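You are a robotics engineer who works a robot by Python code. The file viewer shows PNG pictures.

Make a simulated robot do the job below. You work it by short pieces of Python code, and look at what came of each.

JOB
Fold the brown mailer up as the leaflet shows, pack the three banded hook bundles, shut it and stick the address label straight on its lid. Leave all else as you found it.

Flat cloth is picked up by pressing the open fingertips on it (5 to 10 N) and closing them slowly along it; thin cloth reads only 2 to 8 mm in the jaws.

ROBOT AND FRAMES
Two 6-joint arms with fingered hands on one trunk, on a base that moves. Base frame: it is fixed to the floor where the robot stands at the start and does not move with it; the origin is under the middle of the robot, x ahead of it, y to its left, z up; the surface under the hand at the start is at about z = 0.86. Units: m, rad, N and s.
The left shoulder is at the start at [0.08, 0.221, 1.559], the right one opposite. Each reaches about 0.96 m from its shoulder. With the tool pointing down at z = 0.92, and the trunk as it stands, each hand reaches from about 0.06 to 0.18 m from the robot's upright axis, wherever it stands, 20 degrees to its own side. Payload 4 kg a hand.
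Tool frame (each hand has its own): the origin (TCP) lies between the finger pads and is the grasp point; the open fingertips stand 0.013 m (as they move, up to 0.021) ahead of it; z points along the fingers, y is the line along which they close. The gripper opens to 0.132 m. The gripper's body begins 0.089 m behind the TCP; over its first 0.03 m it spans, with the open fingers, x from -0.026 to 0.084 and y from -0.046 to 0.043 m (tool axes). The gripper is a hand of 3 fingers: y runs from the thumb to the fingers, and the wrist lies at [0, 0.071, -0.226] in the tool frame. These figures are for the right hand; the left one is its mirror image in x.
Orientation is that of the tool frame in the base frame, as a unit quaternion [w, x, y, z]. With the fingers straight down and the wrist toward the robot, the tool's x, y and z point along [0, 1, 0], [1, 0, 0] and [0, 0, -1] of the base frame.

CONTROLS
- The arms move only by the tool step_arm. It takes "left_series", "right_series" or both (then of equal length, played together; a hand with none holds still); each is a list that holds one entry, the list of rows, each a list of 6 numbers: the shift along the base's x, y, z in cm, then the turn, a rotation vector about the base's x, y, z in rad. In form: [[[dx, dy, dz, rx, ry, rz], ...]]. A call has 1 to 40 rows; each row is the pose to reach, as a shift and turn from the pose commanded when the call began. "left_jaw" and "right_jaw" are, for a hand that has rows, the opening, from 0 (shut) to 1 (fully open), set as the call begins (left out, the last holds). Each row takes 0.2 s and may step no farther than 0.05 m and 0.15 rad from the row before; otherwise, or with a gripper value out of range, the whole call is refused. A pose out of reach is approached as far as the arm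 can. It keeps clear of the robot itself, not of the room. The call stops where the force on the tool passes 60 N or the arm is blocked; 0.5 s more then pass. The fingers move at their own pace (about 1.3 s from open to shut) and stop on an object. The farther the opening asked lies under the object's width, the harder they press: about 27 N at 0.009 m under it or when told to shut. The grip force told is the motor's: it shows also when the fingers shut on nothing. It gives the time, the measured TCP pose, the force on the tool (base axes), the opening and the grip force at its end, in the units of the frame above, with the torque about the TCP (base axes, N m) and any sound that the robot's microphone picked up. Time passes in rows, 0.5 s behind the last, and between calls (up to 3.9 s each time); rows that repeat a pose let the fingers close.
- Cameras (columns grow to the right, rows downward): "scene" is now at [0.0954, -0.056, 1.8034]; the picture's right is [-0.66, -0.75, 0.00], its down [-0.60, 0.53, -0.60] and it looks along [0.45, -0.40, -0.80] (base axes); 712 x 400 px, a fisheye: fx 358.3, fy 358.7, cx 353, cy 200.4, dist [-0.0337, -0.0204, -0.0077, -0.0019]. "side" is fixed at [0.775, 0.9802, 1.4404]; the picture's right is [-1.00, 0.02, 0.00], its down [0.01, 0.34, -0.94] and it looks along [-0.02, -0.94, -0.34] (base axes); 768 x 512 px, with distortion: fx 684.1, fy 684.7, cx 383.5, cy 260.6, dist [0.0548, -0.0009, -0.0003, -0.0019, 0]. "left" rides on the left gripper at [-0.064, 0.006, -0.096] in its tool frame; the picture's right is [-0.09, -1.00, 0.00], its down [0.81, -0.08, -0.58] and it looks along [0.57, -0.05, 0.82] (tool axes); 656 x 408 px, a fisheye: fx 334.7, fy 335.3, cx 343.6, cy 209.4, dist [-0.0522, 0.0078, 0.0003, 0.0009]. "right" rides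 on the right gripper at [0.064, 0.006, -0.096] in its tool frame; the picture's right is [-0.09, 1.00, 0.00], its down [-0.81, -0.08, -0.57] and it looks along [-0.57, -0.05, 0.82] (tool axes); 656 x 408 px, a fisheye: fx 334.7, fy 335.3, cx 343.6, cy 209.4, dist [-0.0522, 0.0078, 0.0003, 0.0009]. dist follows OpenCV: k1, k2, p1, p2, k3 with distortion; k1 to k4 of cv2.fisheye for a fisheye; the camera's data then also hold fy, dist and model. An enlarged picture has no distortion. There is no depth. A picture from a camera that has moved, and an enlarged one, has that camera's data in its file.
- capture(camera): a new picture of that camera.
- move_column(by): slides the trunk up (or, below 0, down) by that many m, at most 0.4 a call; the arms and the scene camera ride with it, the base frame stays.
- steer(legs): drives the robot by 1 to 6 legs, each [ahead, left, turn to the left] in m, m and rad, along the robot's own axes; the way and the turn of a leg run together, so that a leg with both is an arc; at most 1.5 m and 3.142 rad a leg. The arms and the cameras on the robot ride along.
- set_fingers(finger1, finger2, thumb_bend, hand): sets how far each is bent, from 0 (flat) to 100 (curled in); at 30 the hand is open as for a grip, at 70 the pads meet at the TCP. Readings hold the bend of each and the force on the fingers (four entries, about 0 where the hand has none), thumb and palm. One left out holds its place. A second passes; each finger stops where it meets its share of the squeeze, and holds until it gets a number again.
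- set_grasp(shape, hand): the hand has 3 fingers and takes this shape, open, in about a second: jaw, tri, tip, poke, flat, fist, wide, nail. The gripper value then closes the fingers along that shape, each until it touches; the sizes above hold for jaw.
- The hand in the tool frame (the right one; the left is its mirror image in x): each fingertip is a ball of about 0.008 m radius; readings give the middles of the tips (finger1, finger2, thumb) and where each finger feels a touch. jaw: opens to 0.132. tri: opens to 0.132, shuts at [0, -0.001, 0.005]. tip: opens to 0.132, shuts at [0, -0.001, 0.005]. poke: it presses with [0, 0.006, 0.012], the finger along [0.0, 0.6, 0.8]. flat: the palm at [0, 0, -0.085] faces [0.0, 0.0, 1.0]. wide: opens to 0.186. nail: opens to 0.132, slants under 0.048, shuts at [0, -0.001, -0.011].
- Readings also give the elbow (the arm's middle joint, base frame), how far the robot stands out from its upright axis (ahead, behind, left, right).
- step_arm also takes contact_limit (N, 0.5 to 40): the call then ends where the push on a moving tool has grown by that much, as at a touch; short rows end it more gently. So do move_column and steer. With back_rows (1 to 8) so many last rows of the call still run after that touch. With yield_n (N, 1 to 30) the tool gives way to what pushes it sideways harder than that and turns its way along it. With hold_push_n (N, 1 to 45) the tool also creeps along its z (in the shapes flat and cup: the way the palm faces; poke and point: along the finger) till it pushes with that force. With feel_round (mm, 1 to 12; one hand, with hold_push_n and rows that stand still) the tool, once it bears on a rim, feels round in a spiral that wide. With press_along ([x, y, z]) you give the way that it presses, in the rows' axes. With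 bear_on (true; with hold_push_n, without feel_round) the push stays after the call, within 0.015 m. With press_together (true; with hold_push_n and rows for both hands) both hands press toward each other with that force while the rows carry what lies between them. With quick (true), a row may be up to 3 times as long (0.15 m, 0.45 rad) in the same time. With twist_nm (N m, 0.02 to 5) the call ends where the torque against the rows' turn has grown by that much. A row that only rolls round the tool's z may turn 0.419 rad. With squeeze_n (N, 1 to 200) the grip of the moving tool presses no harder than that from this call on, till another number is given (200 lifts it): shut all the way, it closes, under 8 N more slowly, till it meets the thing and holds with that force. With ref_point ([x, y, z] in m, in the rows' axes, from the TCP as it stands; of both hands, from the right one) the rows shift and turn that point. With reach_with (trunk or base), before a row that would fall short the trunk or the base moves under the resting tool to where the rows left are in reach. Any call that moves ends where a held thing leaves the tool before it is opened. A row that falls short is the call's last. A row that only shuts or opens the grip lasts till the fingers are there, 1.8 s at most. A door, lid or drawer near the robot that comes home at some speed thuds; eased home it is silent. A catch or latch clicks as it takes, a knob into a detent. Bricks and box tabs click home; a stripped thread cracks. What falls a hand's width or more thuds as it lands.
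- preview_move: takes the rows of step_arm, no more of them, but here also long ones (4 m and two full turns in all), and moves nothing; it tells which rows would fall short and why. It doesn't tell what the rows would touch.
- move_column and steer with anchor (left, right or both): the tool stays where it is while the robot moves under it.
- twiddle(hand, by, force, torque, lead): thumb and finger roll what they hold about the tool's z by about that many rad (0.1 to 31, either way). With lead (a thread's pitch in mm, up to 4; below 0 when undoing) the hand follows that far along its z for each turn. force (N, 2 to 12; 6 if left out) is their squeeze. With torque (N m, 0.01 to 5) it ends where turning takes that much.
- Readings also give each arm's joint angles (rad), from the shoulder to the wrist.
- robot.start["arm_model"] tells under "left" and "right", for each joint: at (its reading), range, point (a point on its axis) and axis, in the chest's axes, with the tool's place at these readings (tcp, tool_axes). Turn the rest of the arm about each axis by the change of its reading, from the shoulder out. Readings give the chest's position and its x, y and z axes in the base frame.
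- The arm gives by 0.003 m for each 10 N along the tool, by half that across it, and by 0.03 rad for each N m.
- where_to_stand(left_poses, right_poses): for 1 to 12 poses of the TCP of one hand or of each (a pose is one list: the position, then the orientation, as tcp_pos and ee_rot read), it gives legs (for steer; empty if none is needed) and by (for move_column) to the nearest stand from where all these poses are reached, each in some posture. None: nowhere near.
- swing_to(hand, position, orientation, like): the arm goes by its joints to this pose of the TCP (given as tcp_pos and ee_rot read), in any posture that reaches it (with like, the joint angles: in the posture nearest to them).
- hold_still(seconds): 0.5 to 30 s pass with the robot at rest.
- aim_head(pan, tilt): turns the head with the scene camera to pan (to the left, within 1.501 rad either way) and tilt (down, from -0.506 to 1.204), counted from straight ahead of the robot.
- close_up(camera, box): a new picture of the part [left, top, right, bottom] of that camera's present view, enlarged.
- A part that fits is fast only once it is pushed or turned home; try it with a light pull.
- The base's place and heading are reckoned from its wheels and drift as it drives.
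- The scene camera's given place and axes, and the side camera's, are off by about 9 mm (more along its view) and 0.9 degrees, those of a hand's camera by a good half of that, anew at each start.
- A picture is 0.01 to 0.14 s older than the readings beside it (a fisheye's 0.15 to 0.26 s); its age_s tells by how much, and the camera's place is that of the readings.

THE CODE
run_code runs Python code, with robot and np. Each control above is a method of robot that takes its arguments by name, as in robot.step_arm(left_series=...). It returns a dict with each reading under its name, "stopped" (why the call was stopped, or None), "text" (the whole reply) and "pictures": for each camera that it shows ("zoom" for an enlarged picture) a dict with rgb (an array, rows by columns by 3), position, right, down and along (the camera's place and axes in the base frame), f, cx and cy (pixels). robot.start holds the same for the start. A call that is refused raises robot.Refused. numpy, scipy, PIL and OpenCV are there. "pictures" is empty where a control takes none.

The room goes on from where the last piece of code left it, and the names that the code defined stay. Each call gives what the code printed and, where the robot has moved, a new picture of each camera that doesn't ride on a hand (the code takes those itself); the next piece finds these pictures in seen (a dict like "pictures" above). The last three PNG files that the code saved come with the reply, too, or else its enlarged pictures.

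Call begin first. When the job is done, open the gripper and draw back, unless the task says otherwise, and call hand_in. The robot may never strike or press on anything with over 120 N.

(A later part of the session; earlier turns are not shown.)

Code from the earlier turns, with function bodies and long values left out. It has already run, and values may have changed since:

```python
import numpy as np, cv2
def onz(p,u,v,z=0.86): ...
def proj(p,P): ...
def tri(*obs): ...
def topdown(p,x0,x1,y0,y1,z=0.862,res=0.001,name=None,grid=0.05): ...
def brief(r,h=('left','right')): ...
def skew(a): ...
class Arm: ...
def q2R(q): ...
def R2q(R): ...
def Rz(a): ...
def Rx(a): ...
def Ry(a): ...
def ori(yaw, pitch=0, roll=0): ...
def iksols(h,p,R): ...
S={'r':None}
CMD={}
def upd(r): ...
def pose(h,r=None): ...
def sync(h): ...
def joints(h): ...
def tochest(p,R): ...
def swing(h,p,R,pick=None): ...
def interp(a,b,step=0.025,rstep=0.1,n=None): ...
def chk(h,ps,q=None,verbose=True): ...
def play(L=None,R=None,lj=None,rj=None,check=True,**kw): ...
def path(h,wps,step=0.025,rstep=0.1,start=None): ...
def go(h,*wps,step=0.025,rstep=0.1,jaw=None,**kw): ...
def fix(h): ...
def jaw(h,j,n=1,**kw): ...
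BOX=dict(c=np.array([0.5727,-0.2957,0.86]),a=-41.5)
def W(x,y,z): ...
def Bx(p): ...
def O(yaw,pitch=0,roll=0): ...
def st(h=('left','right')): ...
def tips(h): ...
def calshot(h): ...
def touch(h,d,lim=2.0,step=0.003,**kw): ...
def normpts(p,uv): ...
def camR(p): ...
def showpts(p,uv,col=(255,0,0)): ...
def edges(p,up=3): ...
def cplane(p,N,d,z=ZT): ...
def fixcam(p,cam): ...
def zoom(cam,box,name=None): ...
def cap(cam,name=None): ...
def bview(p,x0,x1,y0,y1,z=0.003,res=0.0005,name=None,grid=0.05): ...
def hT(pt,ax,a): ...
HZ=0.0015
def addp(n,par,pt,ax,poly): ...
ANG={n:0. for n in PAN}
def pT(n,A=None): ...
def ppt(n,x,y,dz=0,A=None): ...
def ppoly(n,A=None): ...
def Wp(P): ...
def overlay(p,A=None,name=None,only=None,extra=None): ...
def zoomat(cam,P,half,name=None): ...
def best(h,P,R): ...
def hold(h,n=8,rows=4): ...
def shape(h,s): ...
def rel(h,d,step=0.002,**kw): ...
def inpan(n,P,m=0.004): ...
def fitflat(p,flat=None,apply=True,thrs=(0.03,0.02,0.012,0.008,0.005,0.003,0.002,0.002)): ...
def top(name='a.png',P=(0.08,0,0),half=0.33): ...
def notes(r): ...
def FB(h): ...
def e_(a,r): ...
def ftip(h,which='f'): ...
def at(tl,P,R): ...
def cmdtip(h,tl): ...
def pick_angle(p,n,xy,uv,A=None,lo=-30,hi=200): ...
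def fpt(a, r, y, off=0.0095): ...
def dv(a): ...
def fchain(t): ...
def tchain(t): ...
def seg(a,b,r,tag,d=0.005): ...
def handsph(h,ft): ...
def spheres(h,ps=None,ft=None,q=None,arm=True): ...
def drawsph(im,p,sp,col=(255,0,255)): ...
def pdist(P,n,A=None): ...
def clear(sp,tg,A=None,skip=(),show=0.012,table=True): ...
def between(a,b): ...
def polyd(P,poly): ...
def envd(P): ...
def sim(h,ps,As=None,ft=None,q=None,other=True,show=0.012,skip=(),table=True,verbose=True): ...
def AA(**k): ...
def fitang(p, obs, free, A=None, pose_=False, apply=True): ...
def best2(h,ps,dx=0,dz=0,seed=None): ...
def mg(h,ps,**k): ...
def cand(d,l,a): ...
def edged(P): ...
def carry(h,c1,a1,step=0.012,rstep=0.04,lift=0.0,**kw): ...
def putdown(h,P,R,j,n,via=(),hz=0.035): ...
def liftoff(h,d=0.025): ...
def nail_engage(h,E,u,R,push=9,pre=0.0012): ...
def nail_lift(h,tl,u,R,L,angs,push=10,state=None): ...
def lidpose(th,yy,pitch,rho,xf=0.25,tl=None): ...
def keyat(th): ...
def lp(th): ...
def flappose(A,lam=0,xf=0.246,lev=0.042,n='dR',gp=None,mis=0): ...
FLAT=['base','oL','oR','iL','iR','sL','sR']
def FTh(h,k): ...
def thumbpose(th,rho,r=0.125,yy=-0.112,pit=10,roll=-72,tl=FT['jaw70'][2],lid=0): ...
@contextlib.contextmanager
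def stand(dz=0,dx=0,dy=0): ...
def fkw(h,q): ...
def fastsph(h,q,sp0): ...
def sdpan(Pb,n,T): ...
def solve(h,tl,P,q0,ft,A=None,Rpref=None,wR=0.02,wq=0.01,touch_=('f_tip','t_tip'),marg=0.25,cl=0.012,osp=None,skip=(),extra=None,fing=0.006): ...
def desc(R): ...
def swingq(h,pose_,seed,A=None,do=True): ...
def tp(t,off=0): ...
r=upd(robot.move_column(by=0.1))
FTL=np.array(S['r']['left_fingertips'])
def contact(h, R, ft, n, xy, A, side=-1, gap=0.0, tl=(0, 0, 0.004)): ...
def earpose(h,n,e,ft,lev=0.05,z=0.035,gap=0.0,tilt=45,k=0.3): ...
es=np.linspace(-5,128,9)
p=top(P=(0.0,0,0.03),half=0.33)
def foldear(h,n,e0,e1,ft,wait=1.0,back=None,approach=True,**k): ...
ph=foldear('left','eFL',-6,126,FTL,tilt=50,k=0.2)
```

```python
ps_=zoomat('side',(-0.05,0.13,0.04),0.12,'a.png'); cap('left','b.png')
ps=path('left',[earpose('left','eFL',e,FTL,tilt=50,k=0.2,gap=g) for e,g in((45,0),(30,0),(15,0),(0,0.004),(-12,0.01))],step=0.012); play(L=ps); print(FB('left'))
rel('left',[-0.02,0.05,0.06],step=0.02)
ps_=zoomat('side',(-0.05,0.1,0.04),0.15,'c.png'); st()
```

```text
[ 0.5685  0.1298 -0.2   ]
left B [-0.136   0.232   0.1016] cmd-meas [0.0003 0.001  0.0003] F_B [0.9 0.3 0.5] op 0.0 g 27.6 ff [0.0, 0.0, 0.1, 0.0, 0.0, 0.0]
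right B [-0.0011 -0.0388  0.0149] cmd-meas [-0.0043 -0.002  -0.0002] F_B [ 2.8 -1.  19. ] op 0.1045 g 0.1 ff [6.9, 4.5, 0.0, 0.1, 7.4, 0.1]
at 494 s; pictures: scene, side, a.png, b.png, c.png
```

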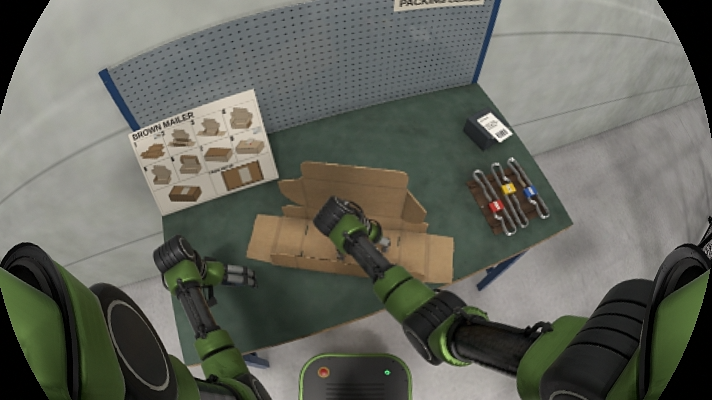

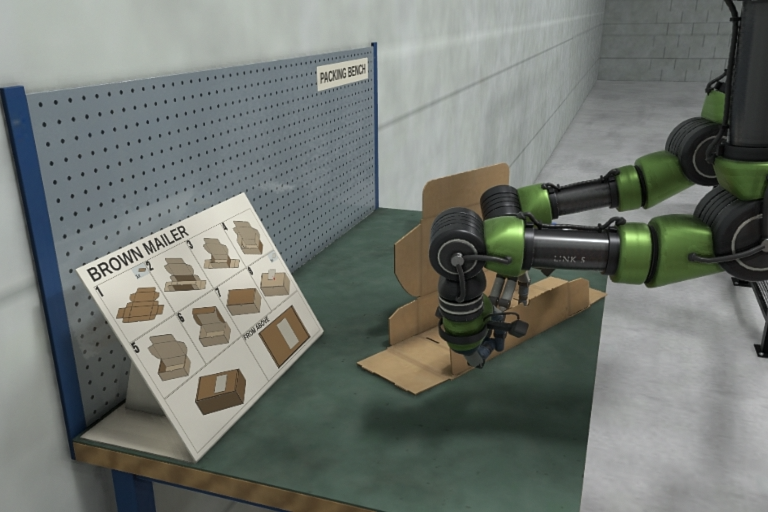

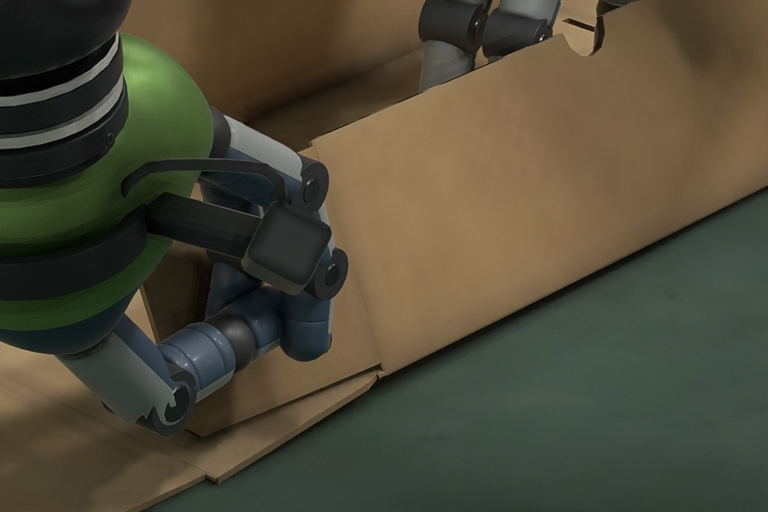

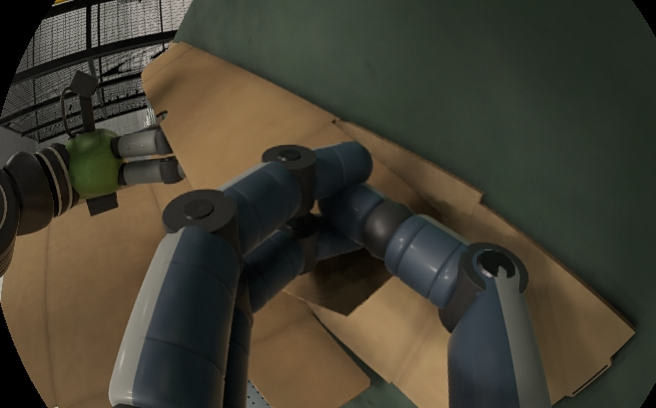

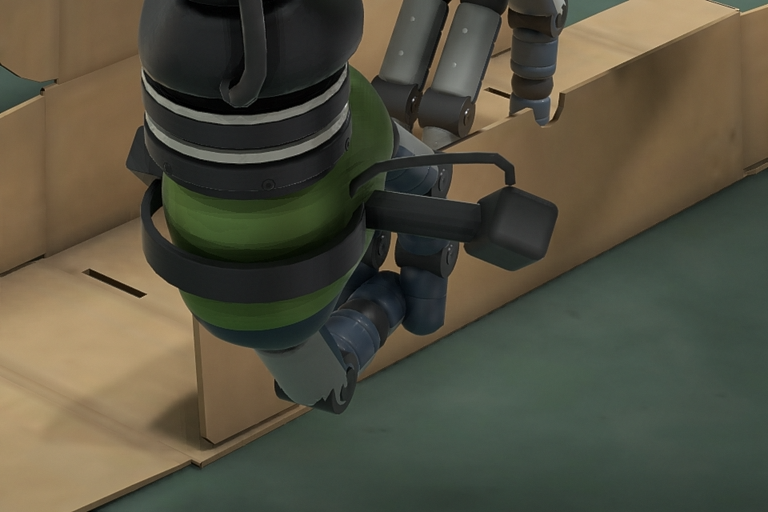

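```python
go('left',(W(-0.16,0.3,0.14),O(-110,25)))
liftoff('right'); go('right',(W(-0.005,-0.04,0.11),O(105)),(W(-0.1,-0.2,0.17),O(130)))
p=top(P=(0.0,0,0.03),half=0.33); fitflat(p,FLAT); overlay(p,name='a.png')
ps_=zoomat('side',(-0.05,0.1,0.04),0.15); overlay(ps_,name='b.png');
```

```text
> stopped in row 3 (right hand): the held thing left the tool; the commanded pose is now the measured one
STOP stopped in row 3 (right hand): the held thing left the tool; the commanded pose is now the measured one
fit: shift [ 0.0103 -0.0034] turn -3.94 inliers 0.48 rms 0.0006
at 500 s; pictures: scene, side, a.png, b.png
```

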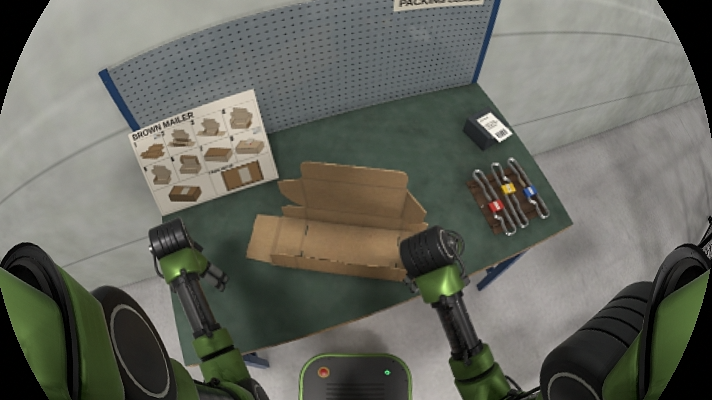

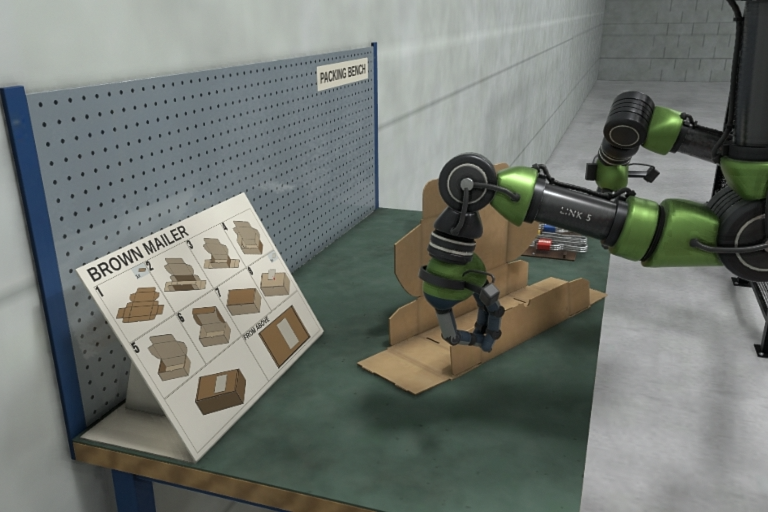

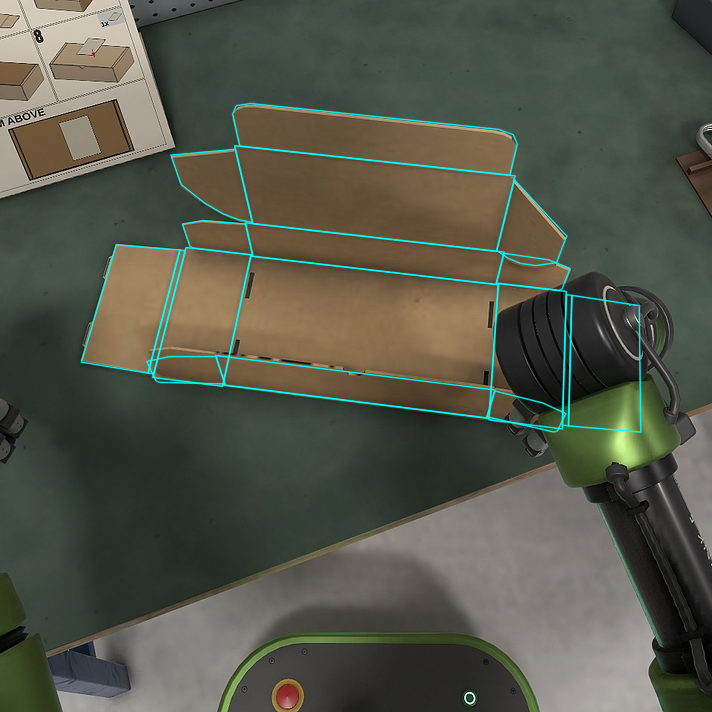

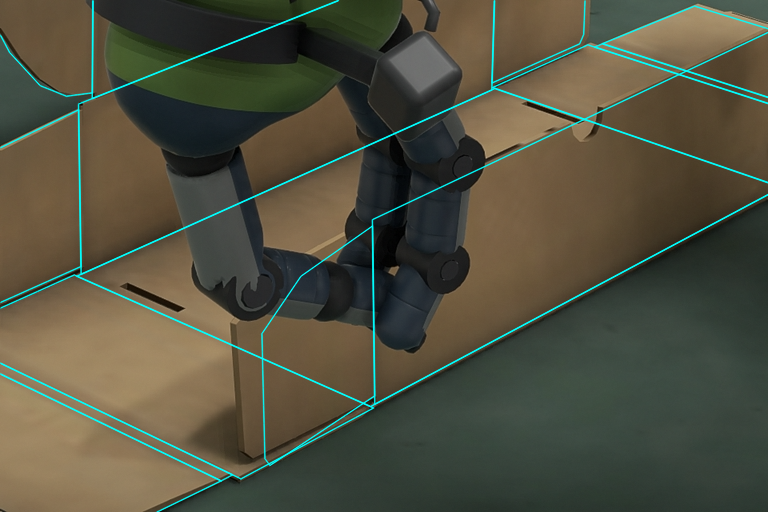

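```python
ANG.update(F=96,eFL=0,eFR=-3)
putdown('right',(-0.042,-0.02),O(92,0,-2),0.8,14,via=[(W(-0.05,-0.04,0.14),O(115,0,-8)),(W(-0.04,-0.02,0.10),O(98,0,-4))])
def tilthold(h,Rn,n=22,pivot=None):
    sync(h); p0,R0=CMD[h]; tl=np.array([0,0,0.013]) if pivot is None else np.array(pivot); P=p0+R0@tl
    Rs=[x[1] for x in interp((p0,R0),(p0,Rn),rstep=0.035)]; ps=[(P-R@tl+[0,0,0.0025*(i+1)/len(Rs)*0],R) for i,R in enumerate(Rs)]
    sim(h,ps[-1:],table=False); kw=dict(hold_push_n=10)
    play(L=ps,**kw) if h=='left' else play(R=ps,**kw); hold(h,n,rows=6); st(h); print(tips(h))
tilthold('right',O(90,0,-11))
ps_=zoomat('side',(-0.05,0.05,0.04),0.15); overlay(ps_,AA(F=87),name='a.png',only=['F','eFL','base']);
```

```text
right n 14 margin 0.01 other (174, 'wj', 'wj', 10) | F/f_mid:0@12 F/f_prox:0@13 F/f_tip:1@11
STOP stopped in row 8 (right hand): the force on the tool changed by as much as was asked; the commanded pose now lies on the row's line, as far along as the tool got
right B [-0.0419 -0.0205  0.0166] cmd-meas [0. 0. 0.] F_B [-1.3 -3.2 12.6] op 0.1043 g 0.0 ff [10.2, 0.1, 0.1, 0.0, 2.5, 0.0]
right n 1 margin 0.20 other (179, 'wj', 'f_prox', 0) | F/f_mid:-3@0 F/f_prox:-9@0 F/f_tip:6@0 F/t_mid:8@0 F/t_prox:1@0 base/f_tip:-2@0 base/t_tip:1@0
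right B [-0.0435 -0.0185  0.0168] cmd-meas [0. 0. 0.] F_B [-6.2 -5.6 20.2] op 0.104 g 0.1 ff [18.8, 0.0, 0.1, 0.1, 1.9, 0.1]
[[-0.0545  0.043   0.0112]
 [-0.0302  0.0421  0.0156]
 [-0.0426 -0.0812  0.011 ]]
at 512 s; pictures: scene, side, a.png
```

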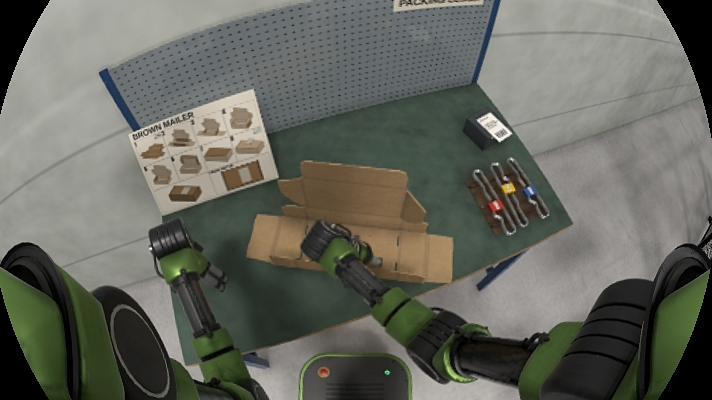

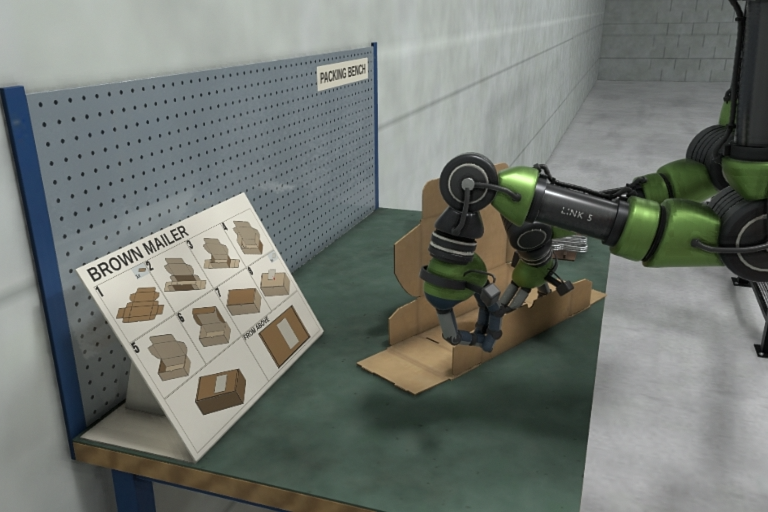

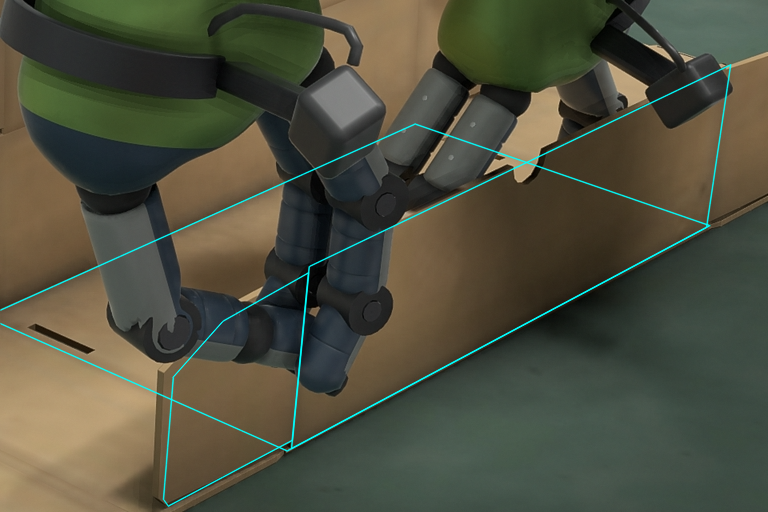

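```python
ANG['F']=88
def foldear(h,n,e0,e1,ft,wait=1.0,back=None,approach=True,parts=4,**k):
    s=1 if n[2]=='L' else -1; pl=lambda ps,**kw:(play(L=ps,**kw) if h=='left' else play(R=ps,**kw))
    if approach:
        p0=earpose(h,n,e0,ft,gap=0.008,**k); out=(p0[0]+Rz(BOX['a'])@np.array([0,s*0.05,0.03]),p0[1])
        ps=path(h,list(approach if isinstance(approach,list) else [])+[out,p0],step=0.02); 
        if sim(h,ps,table=False) is None: raise RuntimeError
        pl(ps); fix(h)
    es=np.linspace(e0,e1,max(parts,int((e1-e0)/7)))
    for part in np.array_split(es,parts):
        r=pl(path(h,[earpose(h,n,e,ft,**k) for e in part],step=0.01),contact_limit=6); print(round(part[-1]),FB(h).round(1),r[h+'_finger forces'])
        if r['stopped'] or np.linalg.norm(FB(h))>7: return cap(h)
    upd(robot.hold_still(seconds=wait)); ph=cap(h)
    back=back or e1-50
    pl(path(h,[earpose(h,n,e,ft,gap=g,**k) for e,g in zip(np.linspace(e1,back,7)[1:],np.linspace(0,0.004,6))],step=0.012)); return ph
ph=foldear('left','eFL',0,128,FTL,tilt=50,k=0.2,z=0.032); overlay(ph,AA(eFL=128),name='b.png',only=['eFL','F'])
p=zoomat('scene',(-0.02,0.13,0.04),0.12); overlay(p,AA(eFL=90),name='a.png',only=['eFL','F','oL','eBL','base']);
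```

```text
left n 10 margin 0.37 other (137, 'f_mid', 'f_mid', 9) | eFL/f_mid:8@8 eFL/f_tip:9@8
30 [-1.7  0.1  0.8] [0.0, 1.1, 0.0, 0.0, 0.0, 0.0]
68 [0.2 0.8 0.8] [0.1, 0.8, 0.0, 0.0, 0.1, 0.0]
98 [0.2 0.9 0. ] [1.2, 0.1, 0.0, 0.0, 0.0, 0.1]
128 [ 0.3  1.6 -1.2] [1.6, 0.0, 0.0, 0.0, 0.1, 0.0]
at 526 s; pictures: scene, side, b.png, a.png
```

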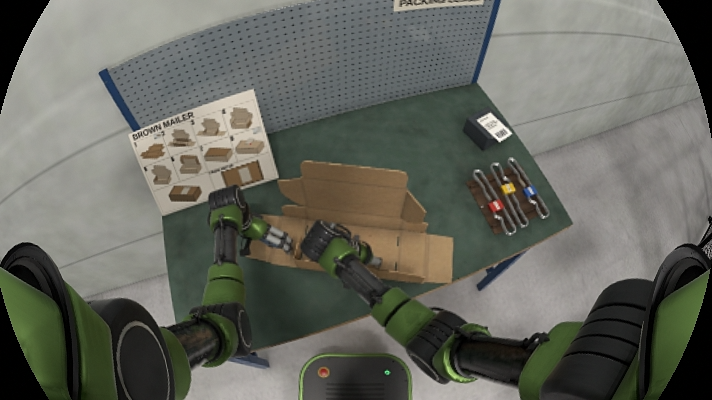

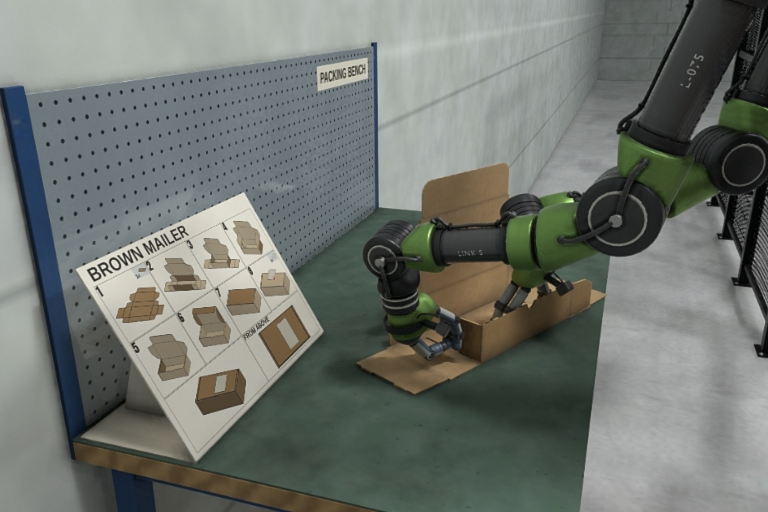

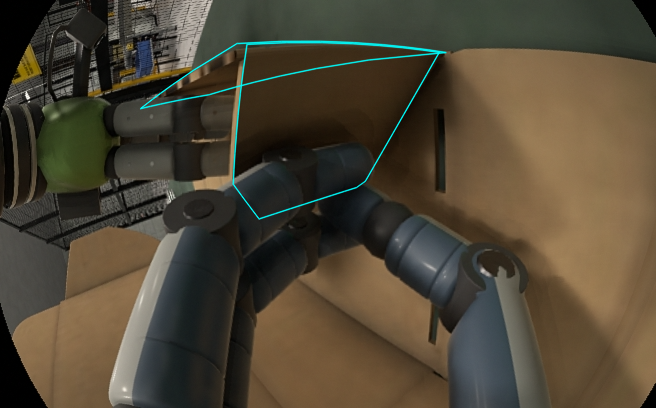

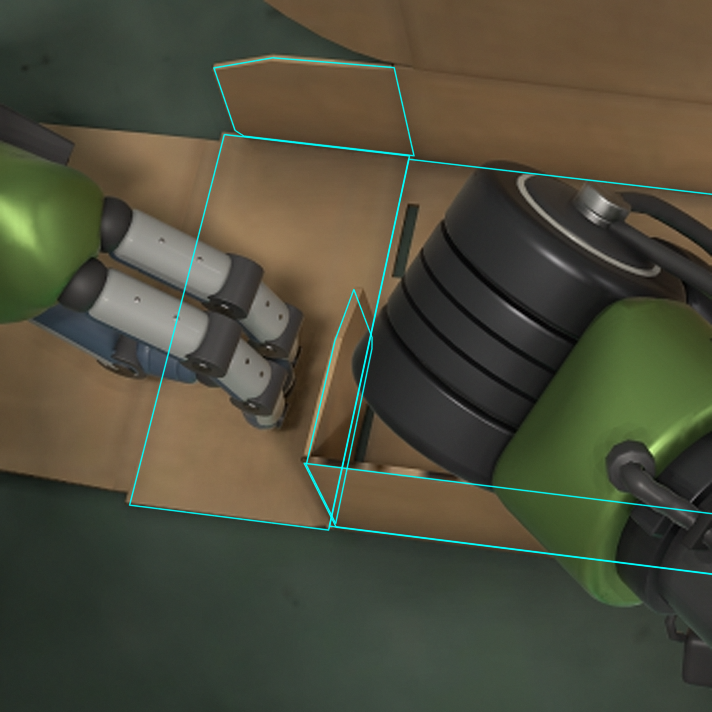

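```python
ANG['eFL']=90
rel('left',[0,0.06,0.04],step=0.02)
tilthold('right',O(92,0,-2),n=10); liftoff('right',0.015)
for x_,yw in((0.03,95),(0.04,95),(0.04,105)):
    print(x_,yw,end=' '); sim('right',[(W(x_,-0.02,0.016),O(yw))],table=False,show=0.02,skip=('base',))
p=top(P=(0.0,0,0.03),half=0.33); fitflat(p,FLAT,thrs=(0.005,0.003,0.002,0.002),apply=False)
ANG['F']=91.5
es=np.linspace(-5,128,9)
ps=[earpose('left','eBL',e,FTL,tilt=42,k=0.25,z=0.032) for e in es]; sim('left',ps,[AA(eBL=e) for e in es],FTL,best2('left',ps[0],seed=joints('left')),show=0.02)
```

```text
right n 1 margin 0.17 other (149, 'wj', 'elbow', 0) | F/f_mid:11@0 F/f_prox:11@0 base/f_tip:1@0 base/t_tip:2@0
right B [-0.0401 -0.0181  0.0183] cmd-meas [0. 0. 0.] F_B [ 1.2 -1.6 11. ] op 0.1063 g 0.0 ff [11.5, 0.0, 0.1, 0.0, 0.1, 0.1]
[[-0.0527  0.0426  0.011 ]
 [-0.0285  0.0426  0.0127]
 [-0.0382 -0.0808  0.0156]]
0.03 95 right n 1 margin 0.33 other (157, 'wj', 'f_prox', 0) | lid/body:12@0 lid/box:-1@0 lid/fore:12@0 lid/wj:1@0 lid/wrist:11@0 tuck/fore:10@0 tuck/wj:-6@0 tuck/wrist:14@0
0.04 95 right n 1 margin 0.35 other (159, 'wj', 'f_prox', 0) | B/f_mid:19@0 B/f_prox:18@0 B/f_tip:20@0 lid/body:2@0 lid/box:-11@0 lid/f_prox:17@0 lid/fore:3@0 lid/wj:-7@0 lid/wrist:1@0 tuck/fore:0@0 tuck/wj:-16@0 tuck/wrist:4@0
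0.04 105 right n 1 margin 0.41 other (159, 'wj', 'f_prox', 0) | B/t_mid:11@0 B/t_prox:10@0 B/t_tip:11@0 lid/body:2@0 lid/box:-10@0 lid/fore:14@0 lid/t_mid:19@0 lid/t_prox:14@0 lid/wj:3@0 lid/wrist:5@0 tuck/fore:12@0 tuck/wj:-4@0 tuck/wrist:13@0
fit: shift [ 0.0002 -0.0002] turn -0.35 inliers 0.45 rms 0.0006
left n 9 margin 0.25 other (40, 'wj', 'wj', 8) | eBL/f_mid:0@0 eBL/f_prox:5@0 eBL/f_tip:1@0 eBL/t_mid:14@0 eBL/t_tip:7@7 eFL/f_mid:11@6 eFL/f_tip:12@6 eFL/t_mid:12@8 eFL/t_prox:17@8 eFL/t_tip:16@8
at 531 s; pictures: scene, side, 544_zoom.png
```

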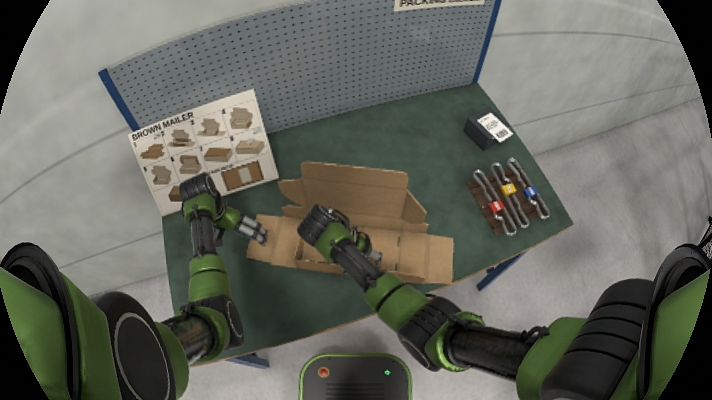

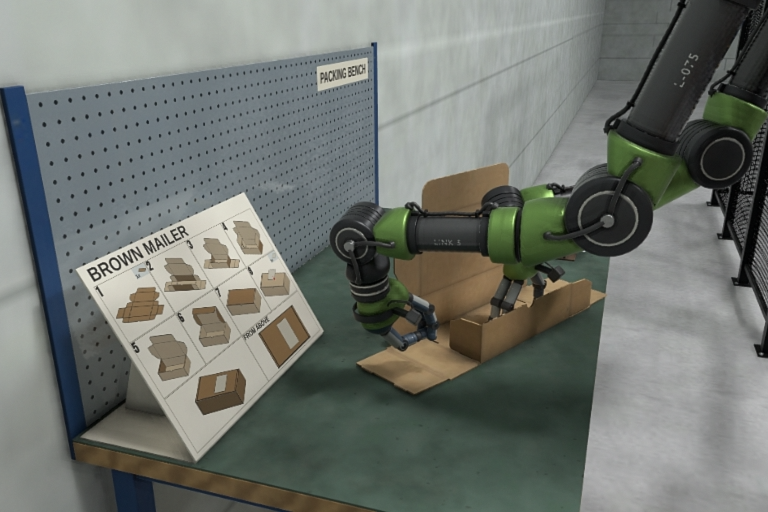

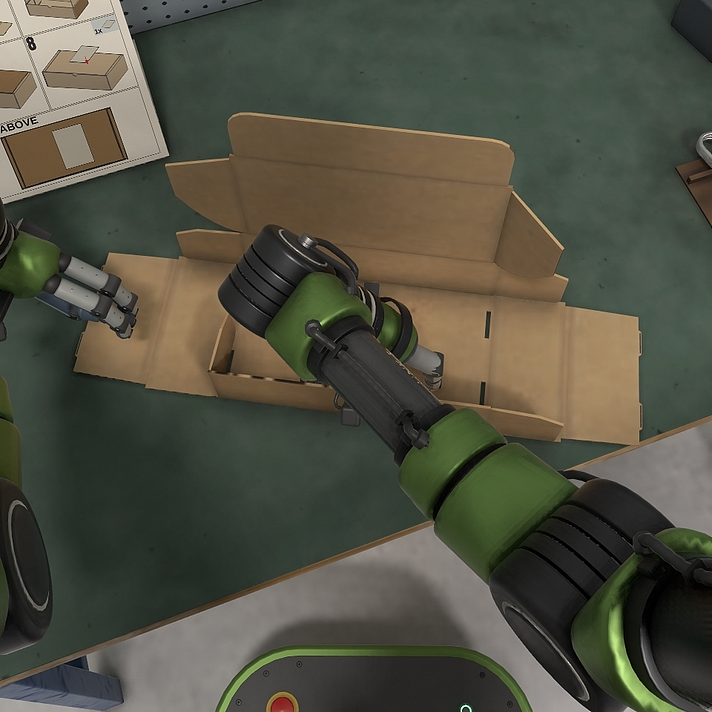

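```python
BOX['a']-=0.2
putdown('right',(0.042,-0.04),O(100),0.8,20,hz=0.03)
ps_=zoomat('side',(0.05,0.1,0.1),0.2); overlay(ps_,name='c.png',only=['B','lid','dL','eBL','eFL'])
ph=foldear('left','eBL',0,128,FTL,tilt=42,k=0.25,z=0.032,approach=[(W(0.03,0.28,0.08),O(-95,42))]); overlay(ph,AA(eBL=128),name='b.png',only=['eBL','B'])
p=zoomat('scene',(0.0,0.13,0.04),0.12); overlay(p,AA(eBL=90),name='a.png',only=['eFL','F','oL','eBL','base']);
```

```text
right n 4 margin 0.16 other (162, 'wj', 'elbow', 0) | lid/body:0@3 lid/box:-11@3 lid/wj:7@3 lid/wrist:1@3 tuck/body:12@3 tuck/fore:4@3 tuck/wj:-11@3 tuck/wrist:5@3
STOP stopped in row 6 (right hand): the force on the tool changed by as much as was asked; the commanded pose now lies on the row's line, as far along as the tool got
right B [ 0.0418 -0.0383  0.016 ] cmd-meas [0. 0. 0.] F_B [-5.9 -2.8 18.6] op 0.1045 g 0.0 ff [0.3, 12.9, 0.1, 0.0, 5.6, 0.1]
IK FAIL row 12 of 13 [ 0.1167  0.8306  0.138   0.0355 -0.9805 -1.9721]
Traceback (most recent call last):
  File "code74", line 5, in <module>
    ph=foldear('left','eBL',0,128,FTL,tilt=42,k=0.25,z=0.032,approach=[(W(0.03,0.28,0.08),O(-95,42))]); overlay(ph,AA(eBL=128),name='b.png',only=['eBL','B'])
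  File "code72", line 8, in foldear
    if sim(h,ps,table=False) is None: raise RuntimeError
                                      ^^^^^^^^^^^^^^^^^^
RuntimeError
at 536 s; pictures: scene, side, c.png
```

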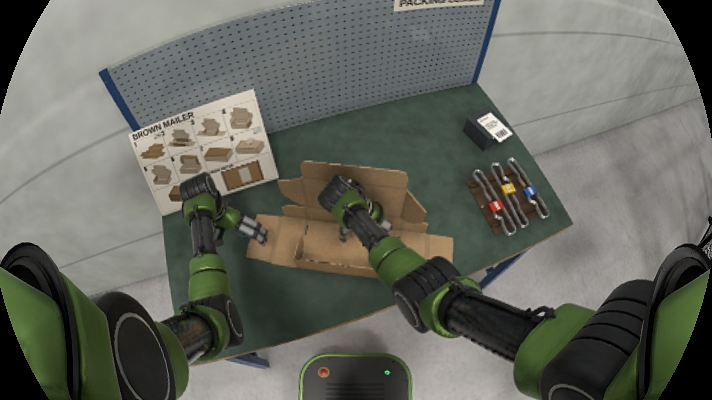

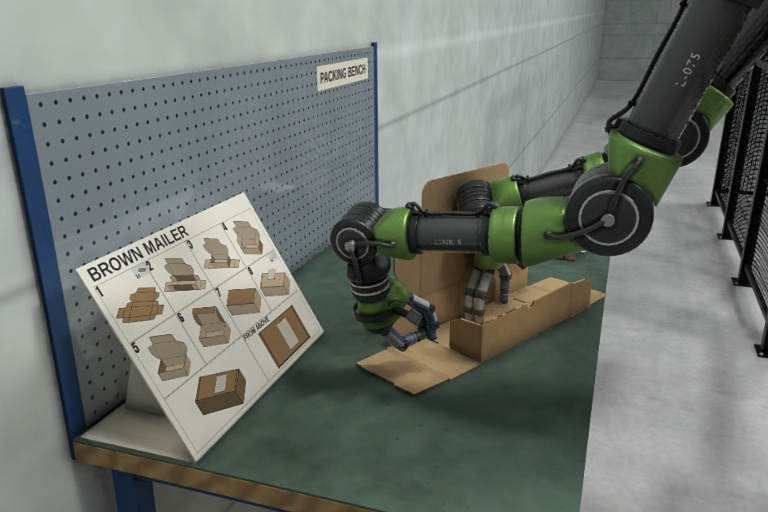

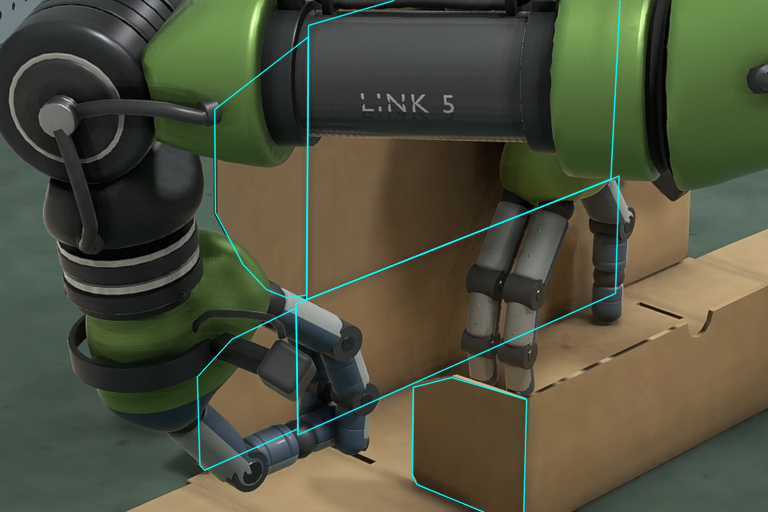

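```python
liftoff('right',0.015); rel('right',[-0.02,0,0],step=0.01)
r=upd(robot.move_column(by=-0.055,anchor='both')); notes(r); sync('left'); sync('right')
putdown('right',(0.052,-0.04),O(94),0.8,20,hz=0.028); print(tips('right'))
p=zoomat('scene',(0.05,0.13,0.1),0.16); overlay(p,name='c.png',only=['B','lid','dL','eBL','eFL','tuck','oL'])
ph=foldear('left','eBL',0,128,FTL,tilt=42,k=0.25,z=0.032,approach=[(W(0.03,0.28,0.08),O(-95,42))]); overlay(ph,AA(eBL=128),name='b.png',only=['eBL','B'])
p=zoomat('scene',(0.0,0.13,0.04),0.12); overlay(p,AA(eBL=90),name='a.png',only=['eFL','F','oL','eBL','base']);
```

```text
right n 2 margin 0.15 other (176, 'wj', 'f_prox', 0) | B/f_mid:7@1 B/f_prox:7@1 B/f_tip:7@1 B/t_mid:11@1 B/t_prox:10@1 B/t_tip:12@1 base/f_tip:9@0 base/t_tip:11@0 lid/body:-10@1 lid/box:-8@0 lid/f_mid:10@1 lid/f_prox:6@1 lid/fore:-3@1 lid/t_prox:11@1 lid/wj:-6@1 lid/wrist:-11@1 tuck/body:3@1 tuck/fore:-13@1 tuck/wj:-27@1 tuck/wrist:-10@1
STOP stopped in row 5 (right hand): the force on the tool changed by as much as was asked; the commanded pose now lies on the row's line, as far along as the tool got
right B [ 0.0539 -0.0396  0.0165] cmd-meas [0. 0. 0.] F_B [-1.9 -1.9 19.3] op 0.1054 g 0.0 ff [5.5, 5.1, 0.0, 0.0, 8.5, 0.0]
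[[ 0.038   0.0204  0.0121]
 [ 0.062   0.0211  0.0121]
 [ 0.0588 -0.1021  0.0125]]
left n 12 margin 0.29 other (130, 'fore', 'wj', 11) | eBL/f_mid:8@10 eBL/f_prox:11@11 eBL/f_tip:9@10
30 [ 1.8  0.  -0.2] [1.0, 0.0, 0.1, 0.0, 0.0, 0.0]
68 [ 0.3  0.6 -1.1] [0.8, 0.0, 0.0, 0.0, 0.1, 0.0]
98 [-0.6  0.7  0.4] [0.6, 0.1, 0.1, 0.0, 0.1, 0.0]
128 [-0.9  1.7  0. ] [0.0, 1.3, 0.0, 0.0, 0.0, 0.0]
at 560 s; pictures: scene, side, c.png, b.png, a.png
```

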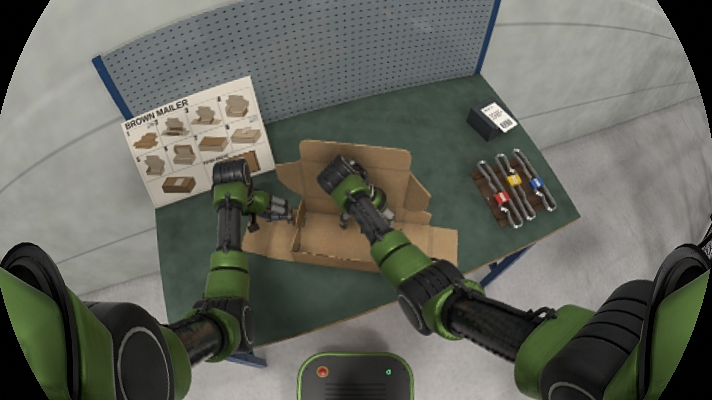

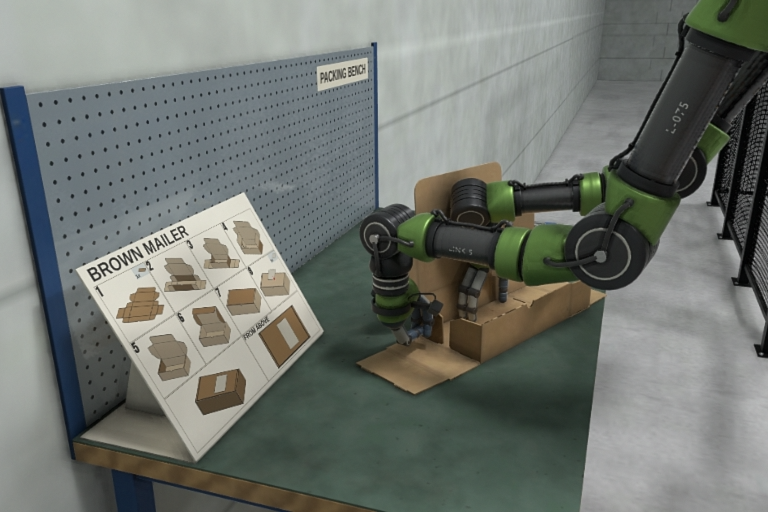

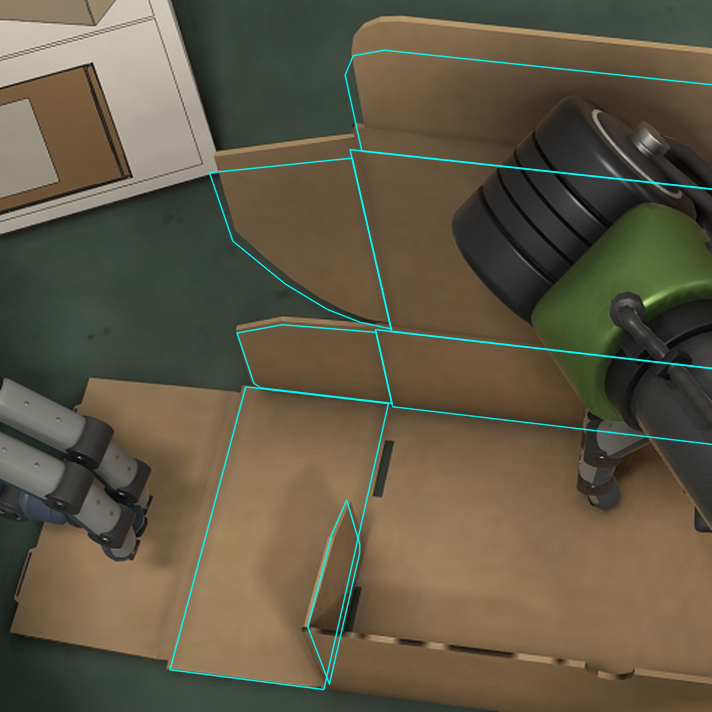

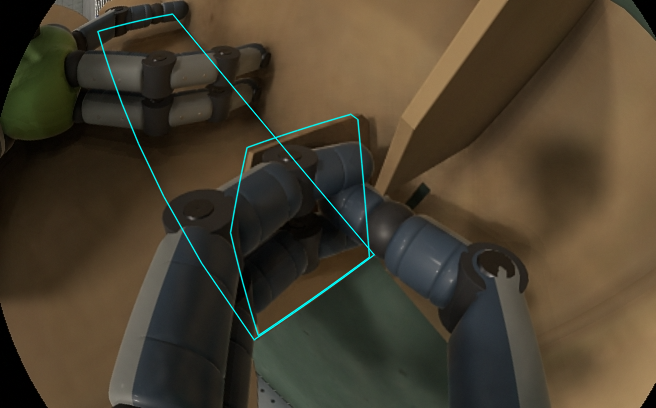

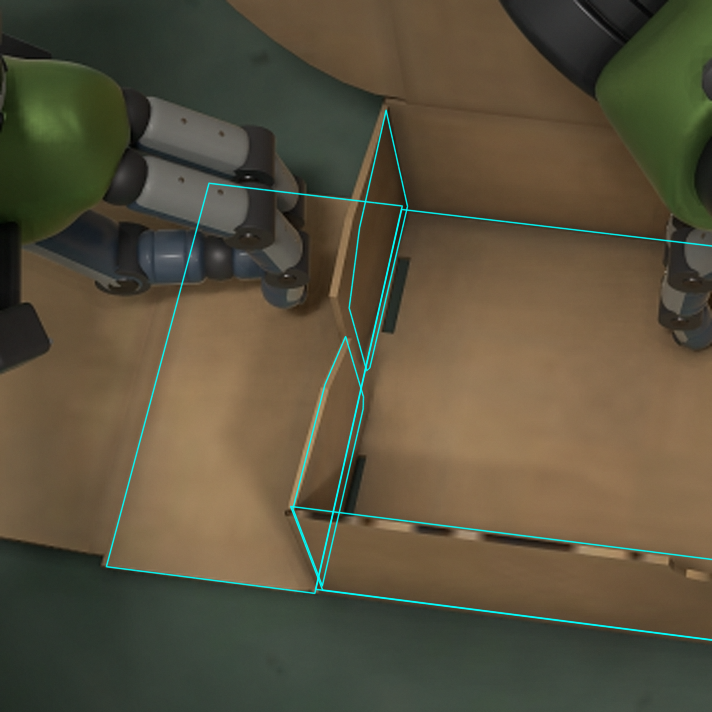

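```python
ph=foldear('left','eBL',90,135,FTL,tilt=42,k=0.25,z=0.032,approach=False,parts=1,back=82)
rel('left',[0,0.06,0.04],step=0.02); go('left',(W(-0.08,0.28,0.12),O(-105,30)))
liftoff('right',0.015); rel('right',[-0.04,0,0],step=0.01); go('right',(W(-0.02,-0.04,0.11),O(112,0,-8)),(W(-0.12,-0.25,0.14),O(125,10)))
ANG.update(eBL=90,B=88.5,lid=0.5)
p=top(P=(0.0,0,0.03),half=0.33); fitflat(p,FLAT,thrs=(0.005,0.003,0.002,0.002)); overlay(p,name='a.png')
p=zoomat('scene',(0.0,0.13,0.04),0.12); overlay(p,name='b.png',only=['eFL','F','oL','eBL','base']);
```

```text
135 [-0.6  2.3 -0.3] [0.0, 1.2, 0.0, 0.0, 0.0, 0.0]
fit: shift [0.0005 0.0008] turn 0.03 inliers 0.63 rms 0.0007
at 574 s; pictures: scene, side, a.png, b.png
```

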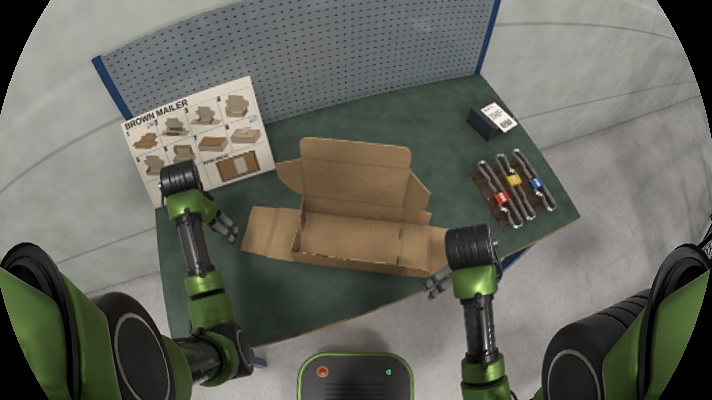

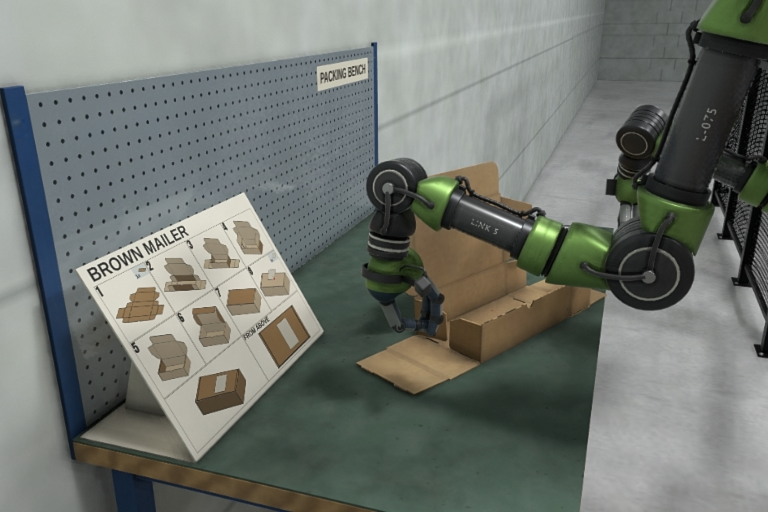

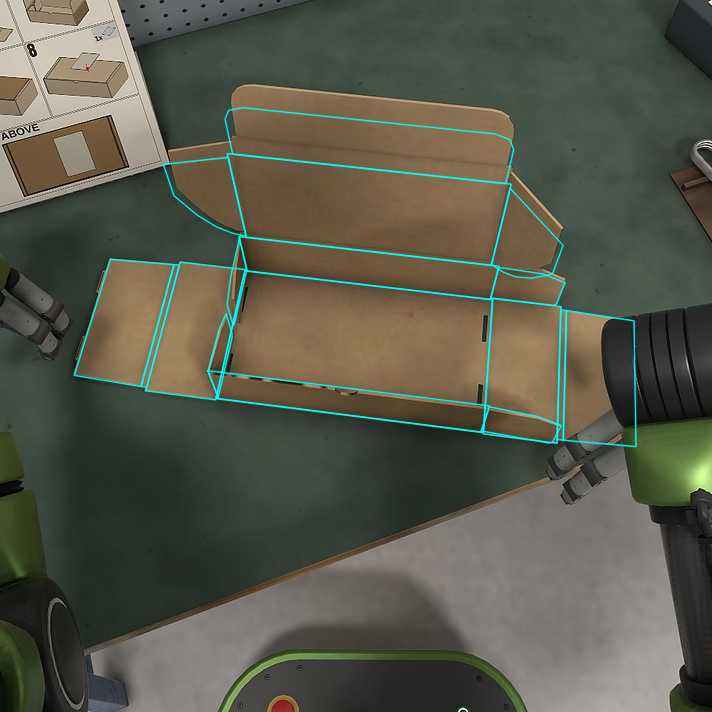

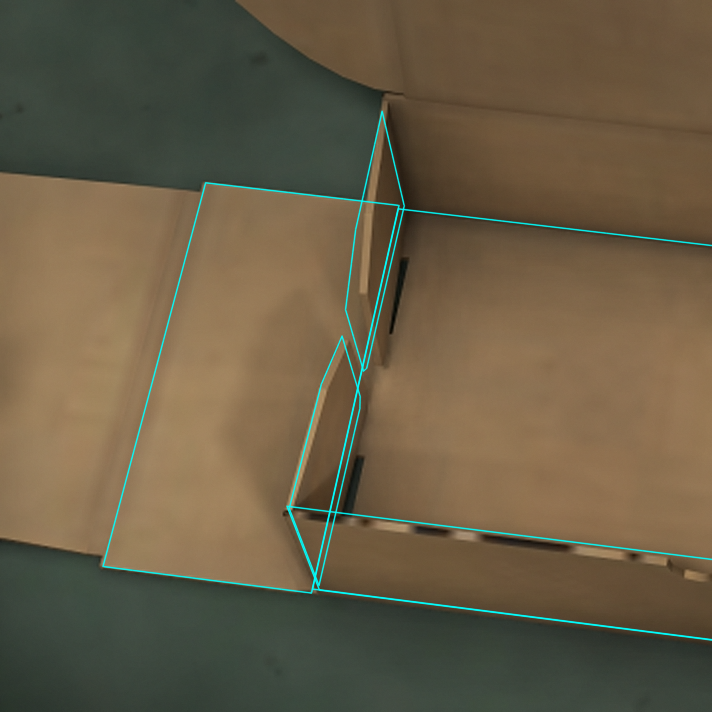

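```python
ANG.update(B=85,lid=0.5,eBL=96,F=91,eFR=-3)
go('right',(W(-0.14,-0.3,0.12),O(110,30)),jaw=0.0); jaw('right',0,n=3,squeeze_n=200); FTR=np.array(S['r']['right_fingertips'])
putdown('left',(-0.005,0.03),O(-98),0.8,20,via=[(W(-0.06,0.2,0.15),O(-120,10,10)),(W(-0.03,0.03,0.12),O(-115,0,10)),(W(-0.005,0.03,0.09),O(-102,0,4))])
for n,kw in(('eFR',dict(tilt=50,k=0.2,z=0.032)),('eBR',dict(tilt=48,k=0.2,z=0.03))):
    ps=[earpose('right',n,e,FTR,**kw) for e in es]; print(n,end=' '); sim('right',ps,[AA(**{n:e,'eFR':(e if n=='eFR' else 90)}) for e in es],FTR,best2('right',ps[0],seed=joints('right')),show=0.02)
```

```text
left n 19 margin 0.18 other (192, 'wj', 'wj', 14) | 
STOP stopped in row 8 (left hand): the force on the tool changed by as much as was asked; the commanded pose now lies on the row's line, as far along as the tool got
left B [-0.0049  0.0333  0.0166] cmd-meas [0. 0. 0.] F_B [-3.2  1.2 21.5] op 0.1056 g 0.1 ff [6.3, 6.9, 0.1, 0.0, 8.0, 0.0]
eFR right n 9 margin 0.41 other (70, 'f_tip', 'f_mid', 8) | base/t_mid:12@8 base/t_tip:9@8 eFR/f_mid:0@0 eFR/f_prox:11@0 eFR/f_tip:0@2 eFR/t_mid:14@0 eFR/t_tip:14@0 iR/t_mid:11@2 iR/t_prox:13@3 iR/t_tip:12@2 oR/t_mid:10@5 oR/t_prox:13@6 oR/t_tip:9@4 sR/t_mid:11@2 sR/t_prox:13@5 sR/t_tip:12@2 table/t_mid:13@5 table/t_prox:16@2 table/t_tip:12@4
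eBR right n 9 margin 0.44 other (70, 'f_tip', 'f_mid', 8) | base/t_mid:16@8 base/t_tip:13@8 dR/body:19@8 dR/f_mid:16@6 dR/f_prox:15@6 eBR/f_mid:0@0 eBR/f_prox:6@0 eBR/f_tip:0@6 eBR/t_mid:19@0 eBR/t_tip:19@0 eFR/f_mid:13@6 eFR/f_tip:13@6 eFR/t_mid:16@8 eFR/t_tip:17@8 iR/t_mid:11@2 iR/t_prox:15@2 iR/t_tip:12@2 oR/t_mid:11@2 oR/t_prox:18@6 oR/t_tip:8@2 sR/t_mid:11@2 sR/t_prox:18@5 sR/t_tip:11@2 table/t_mid:10@0 table/t_prox:14@0 table/t_tip:8@0
at 587 s; pictures: scene, side
```

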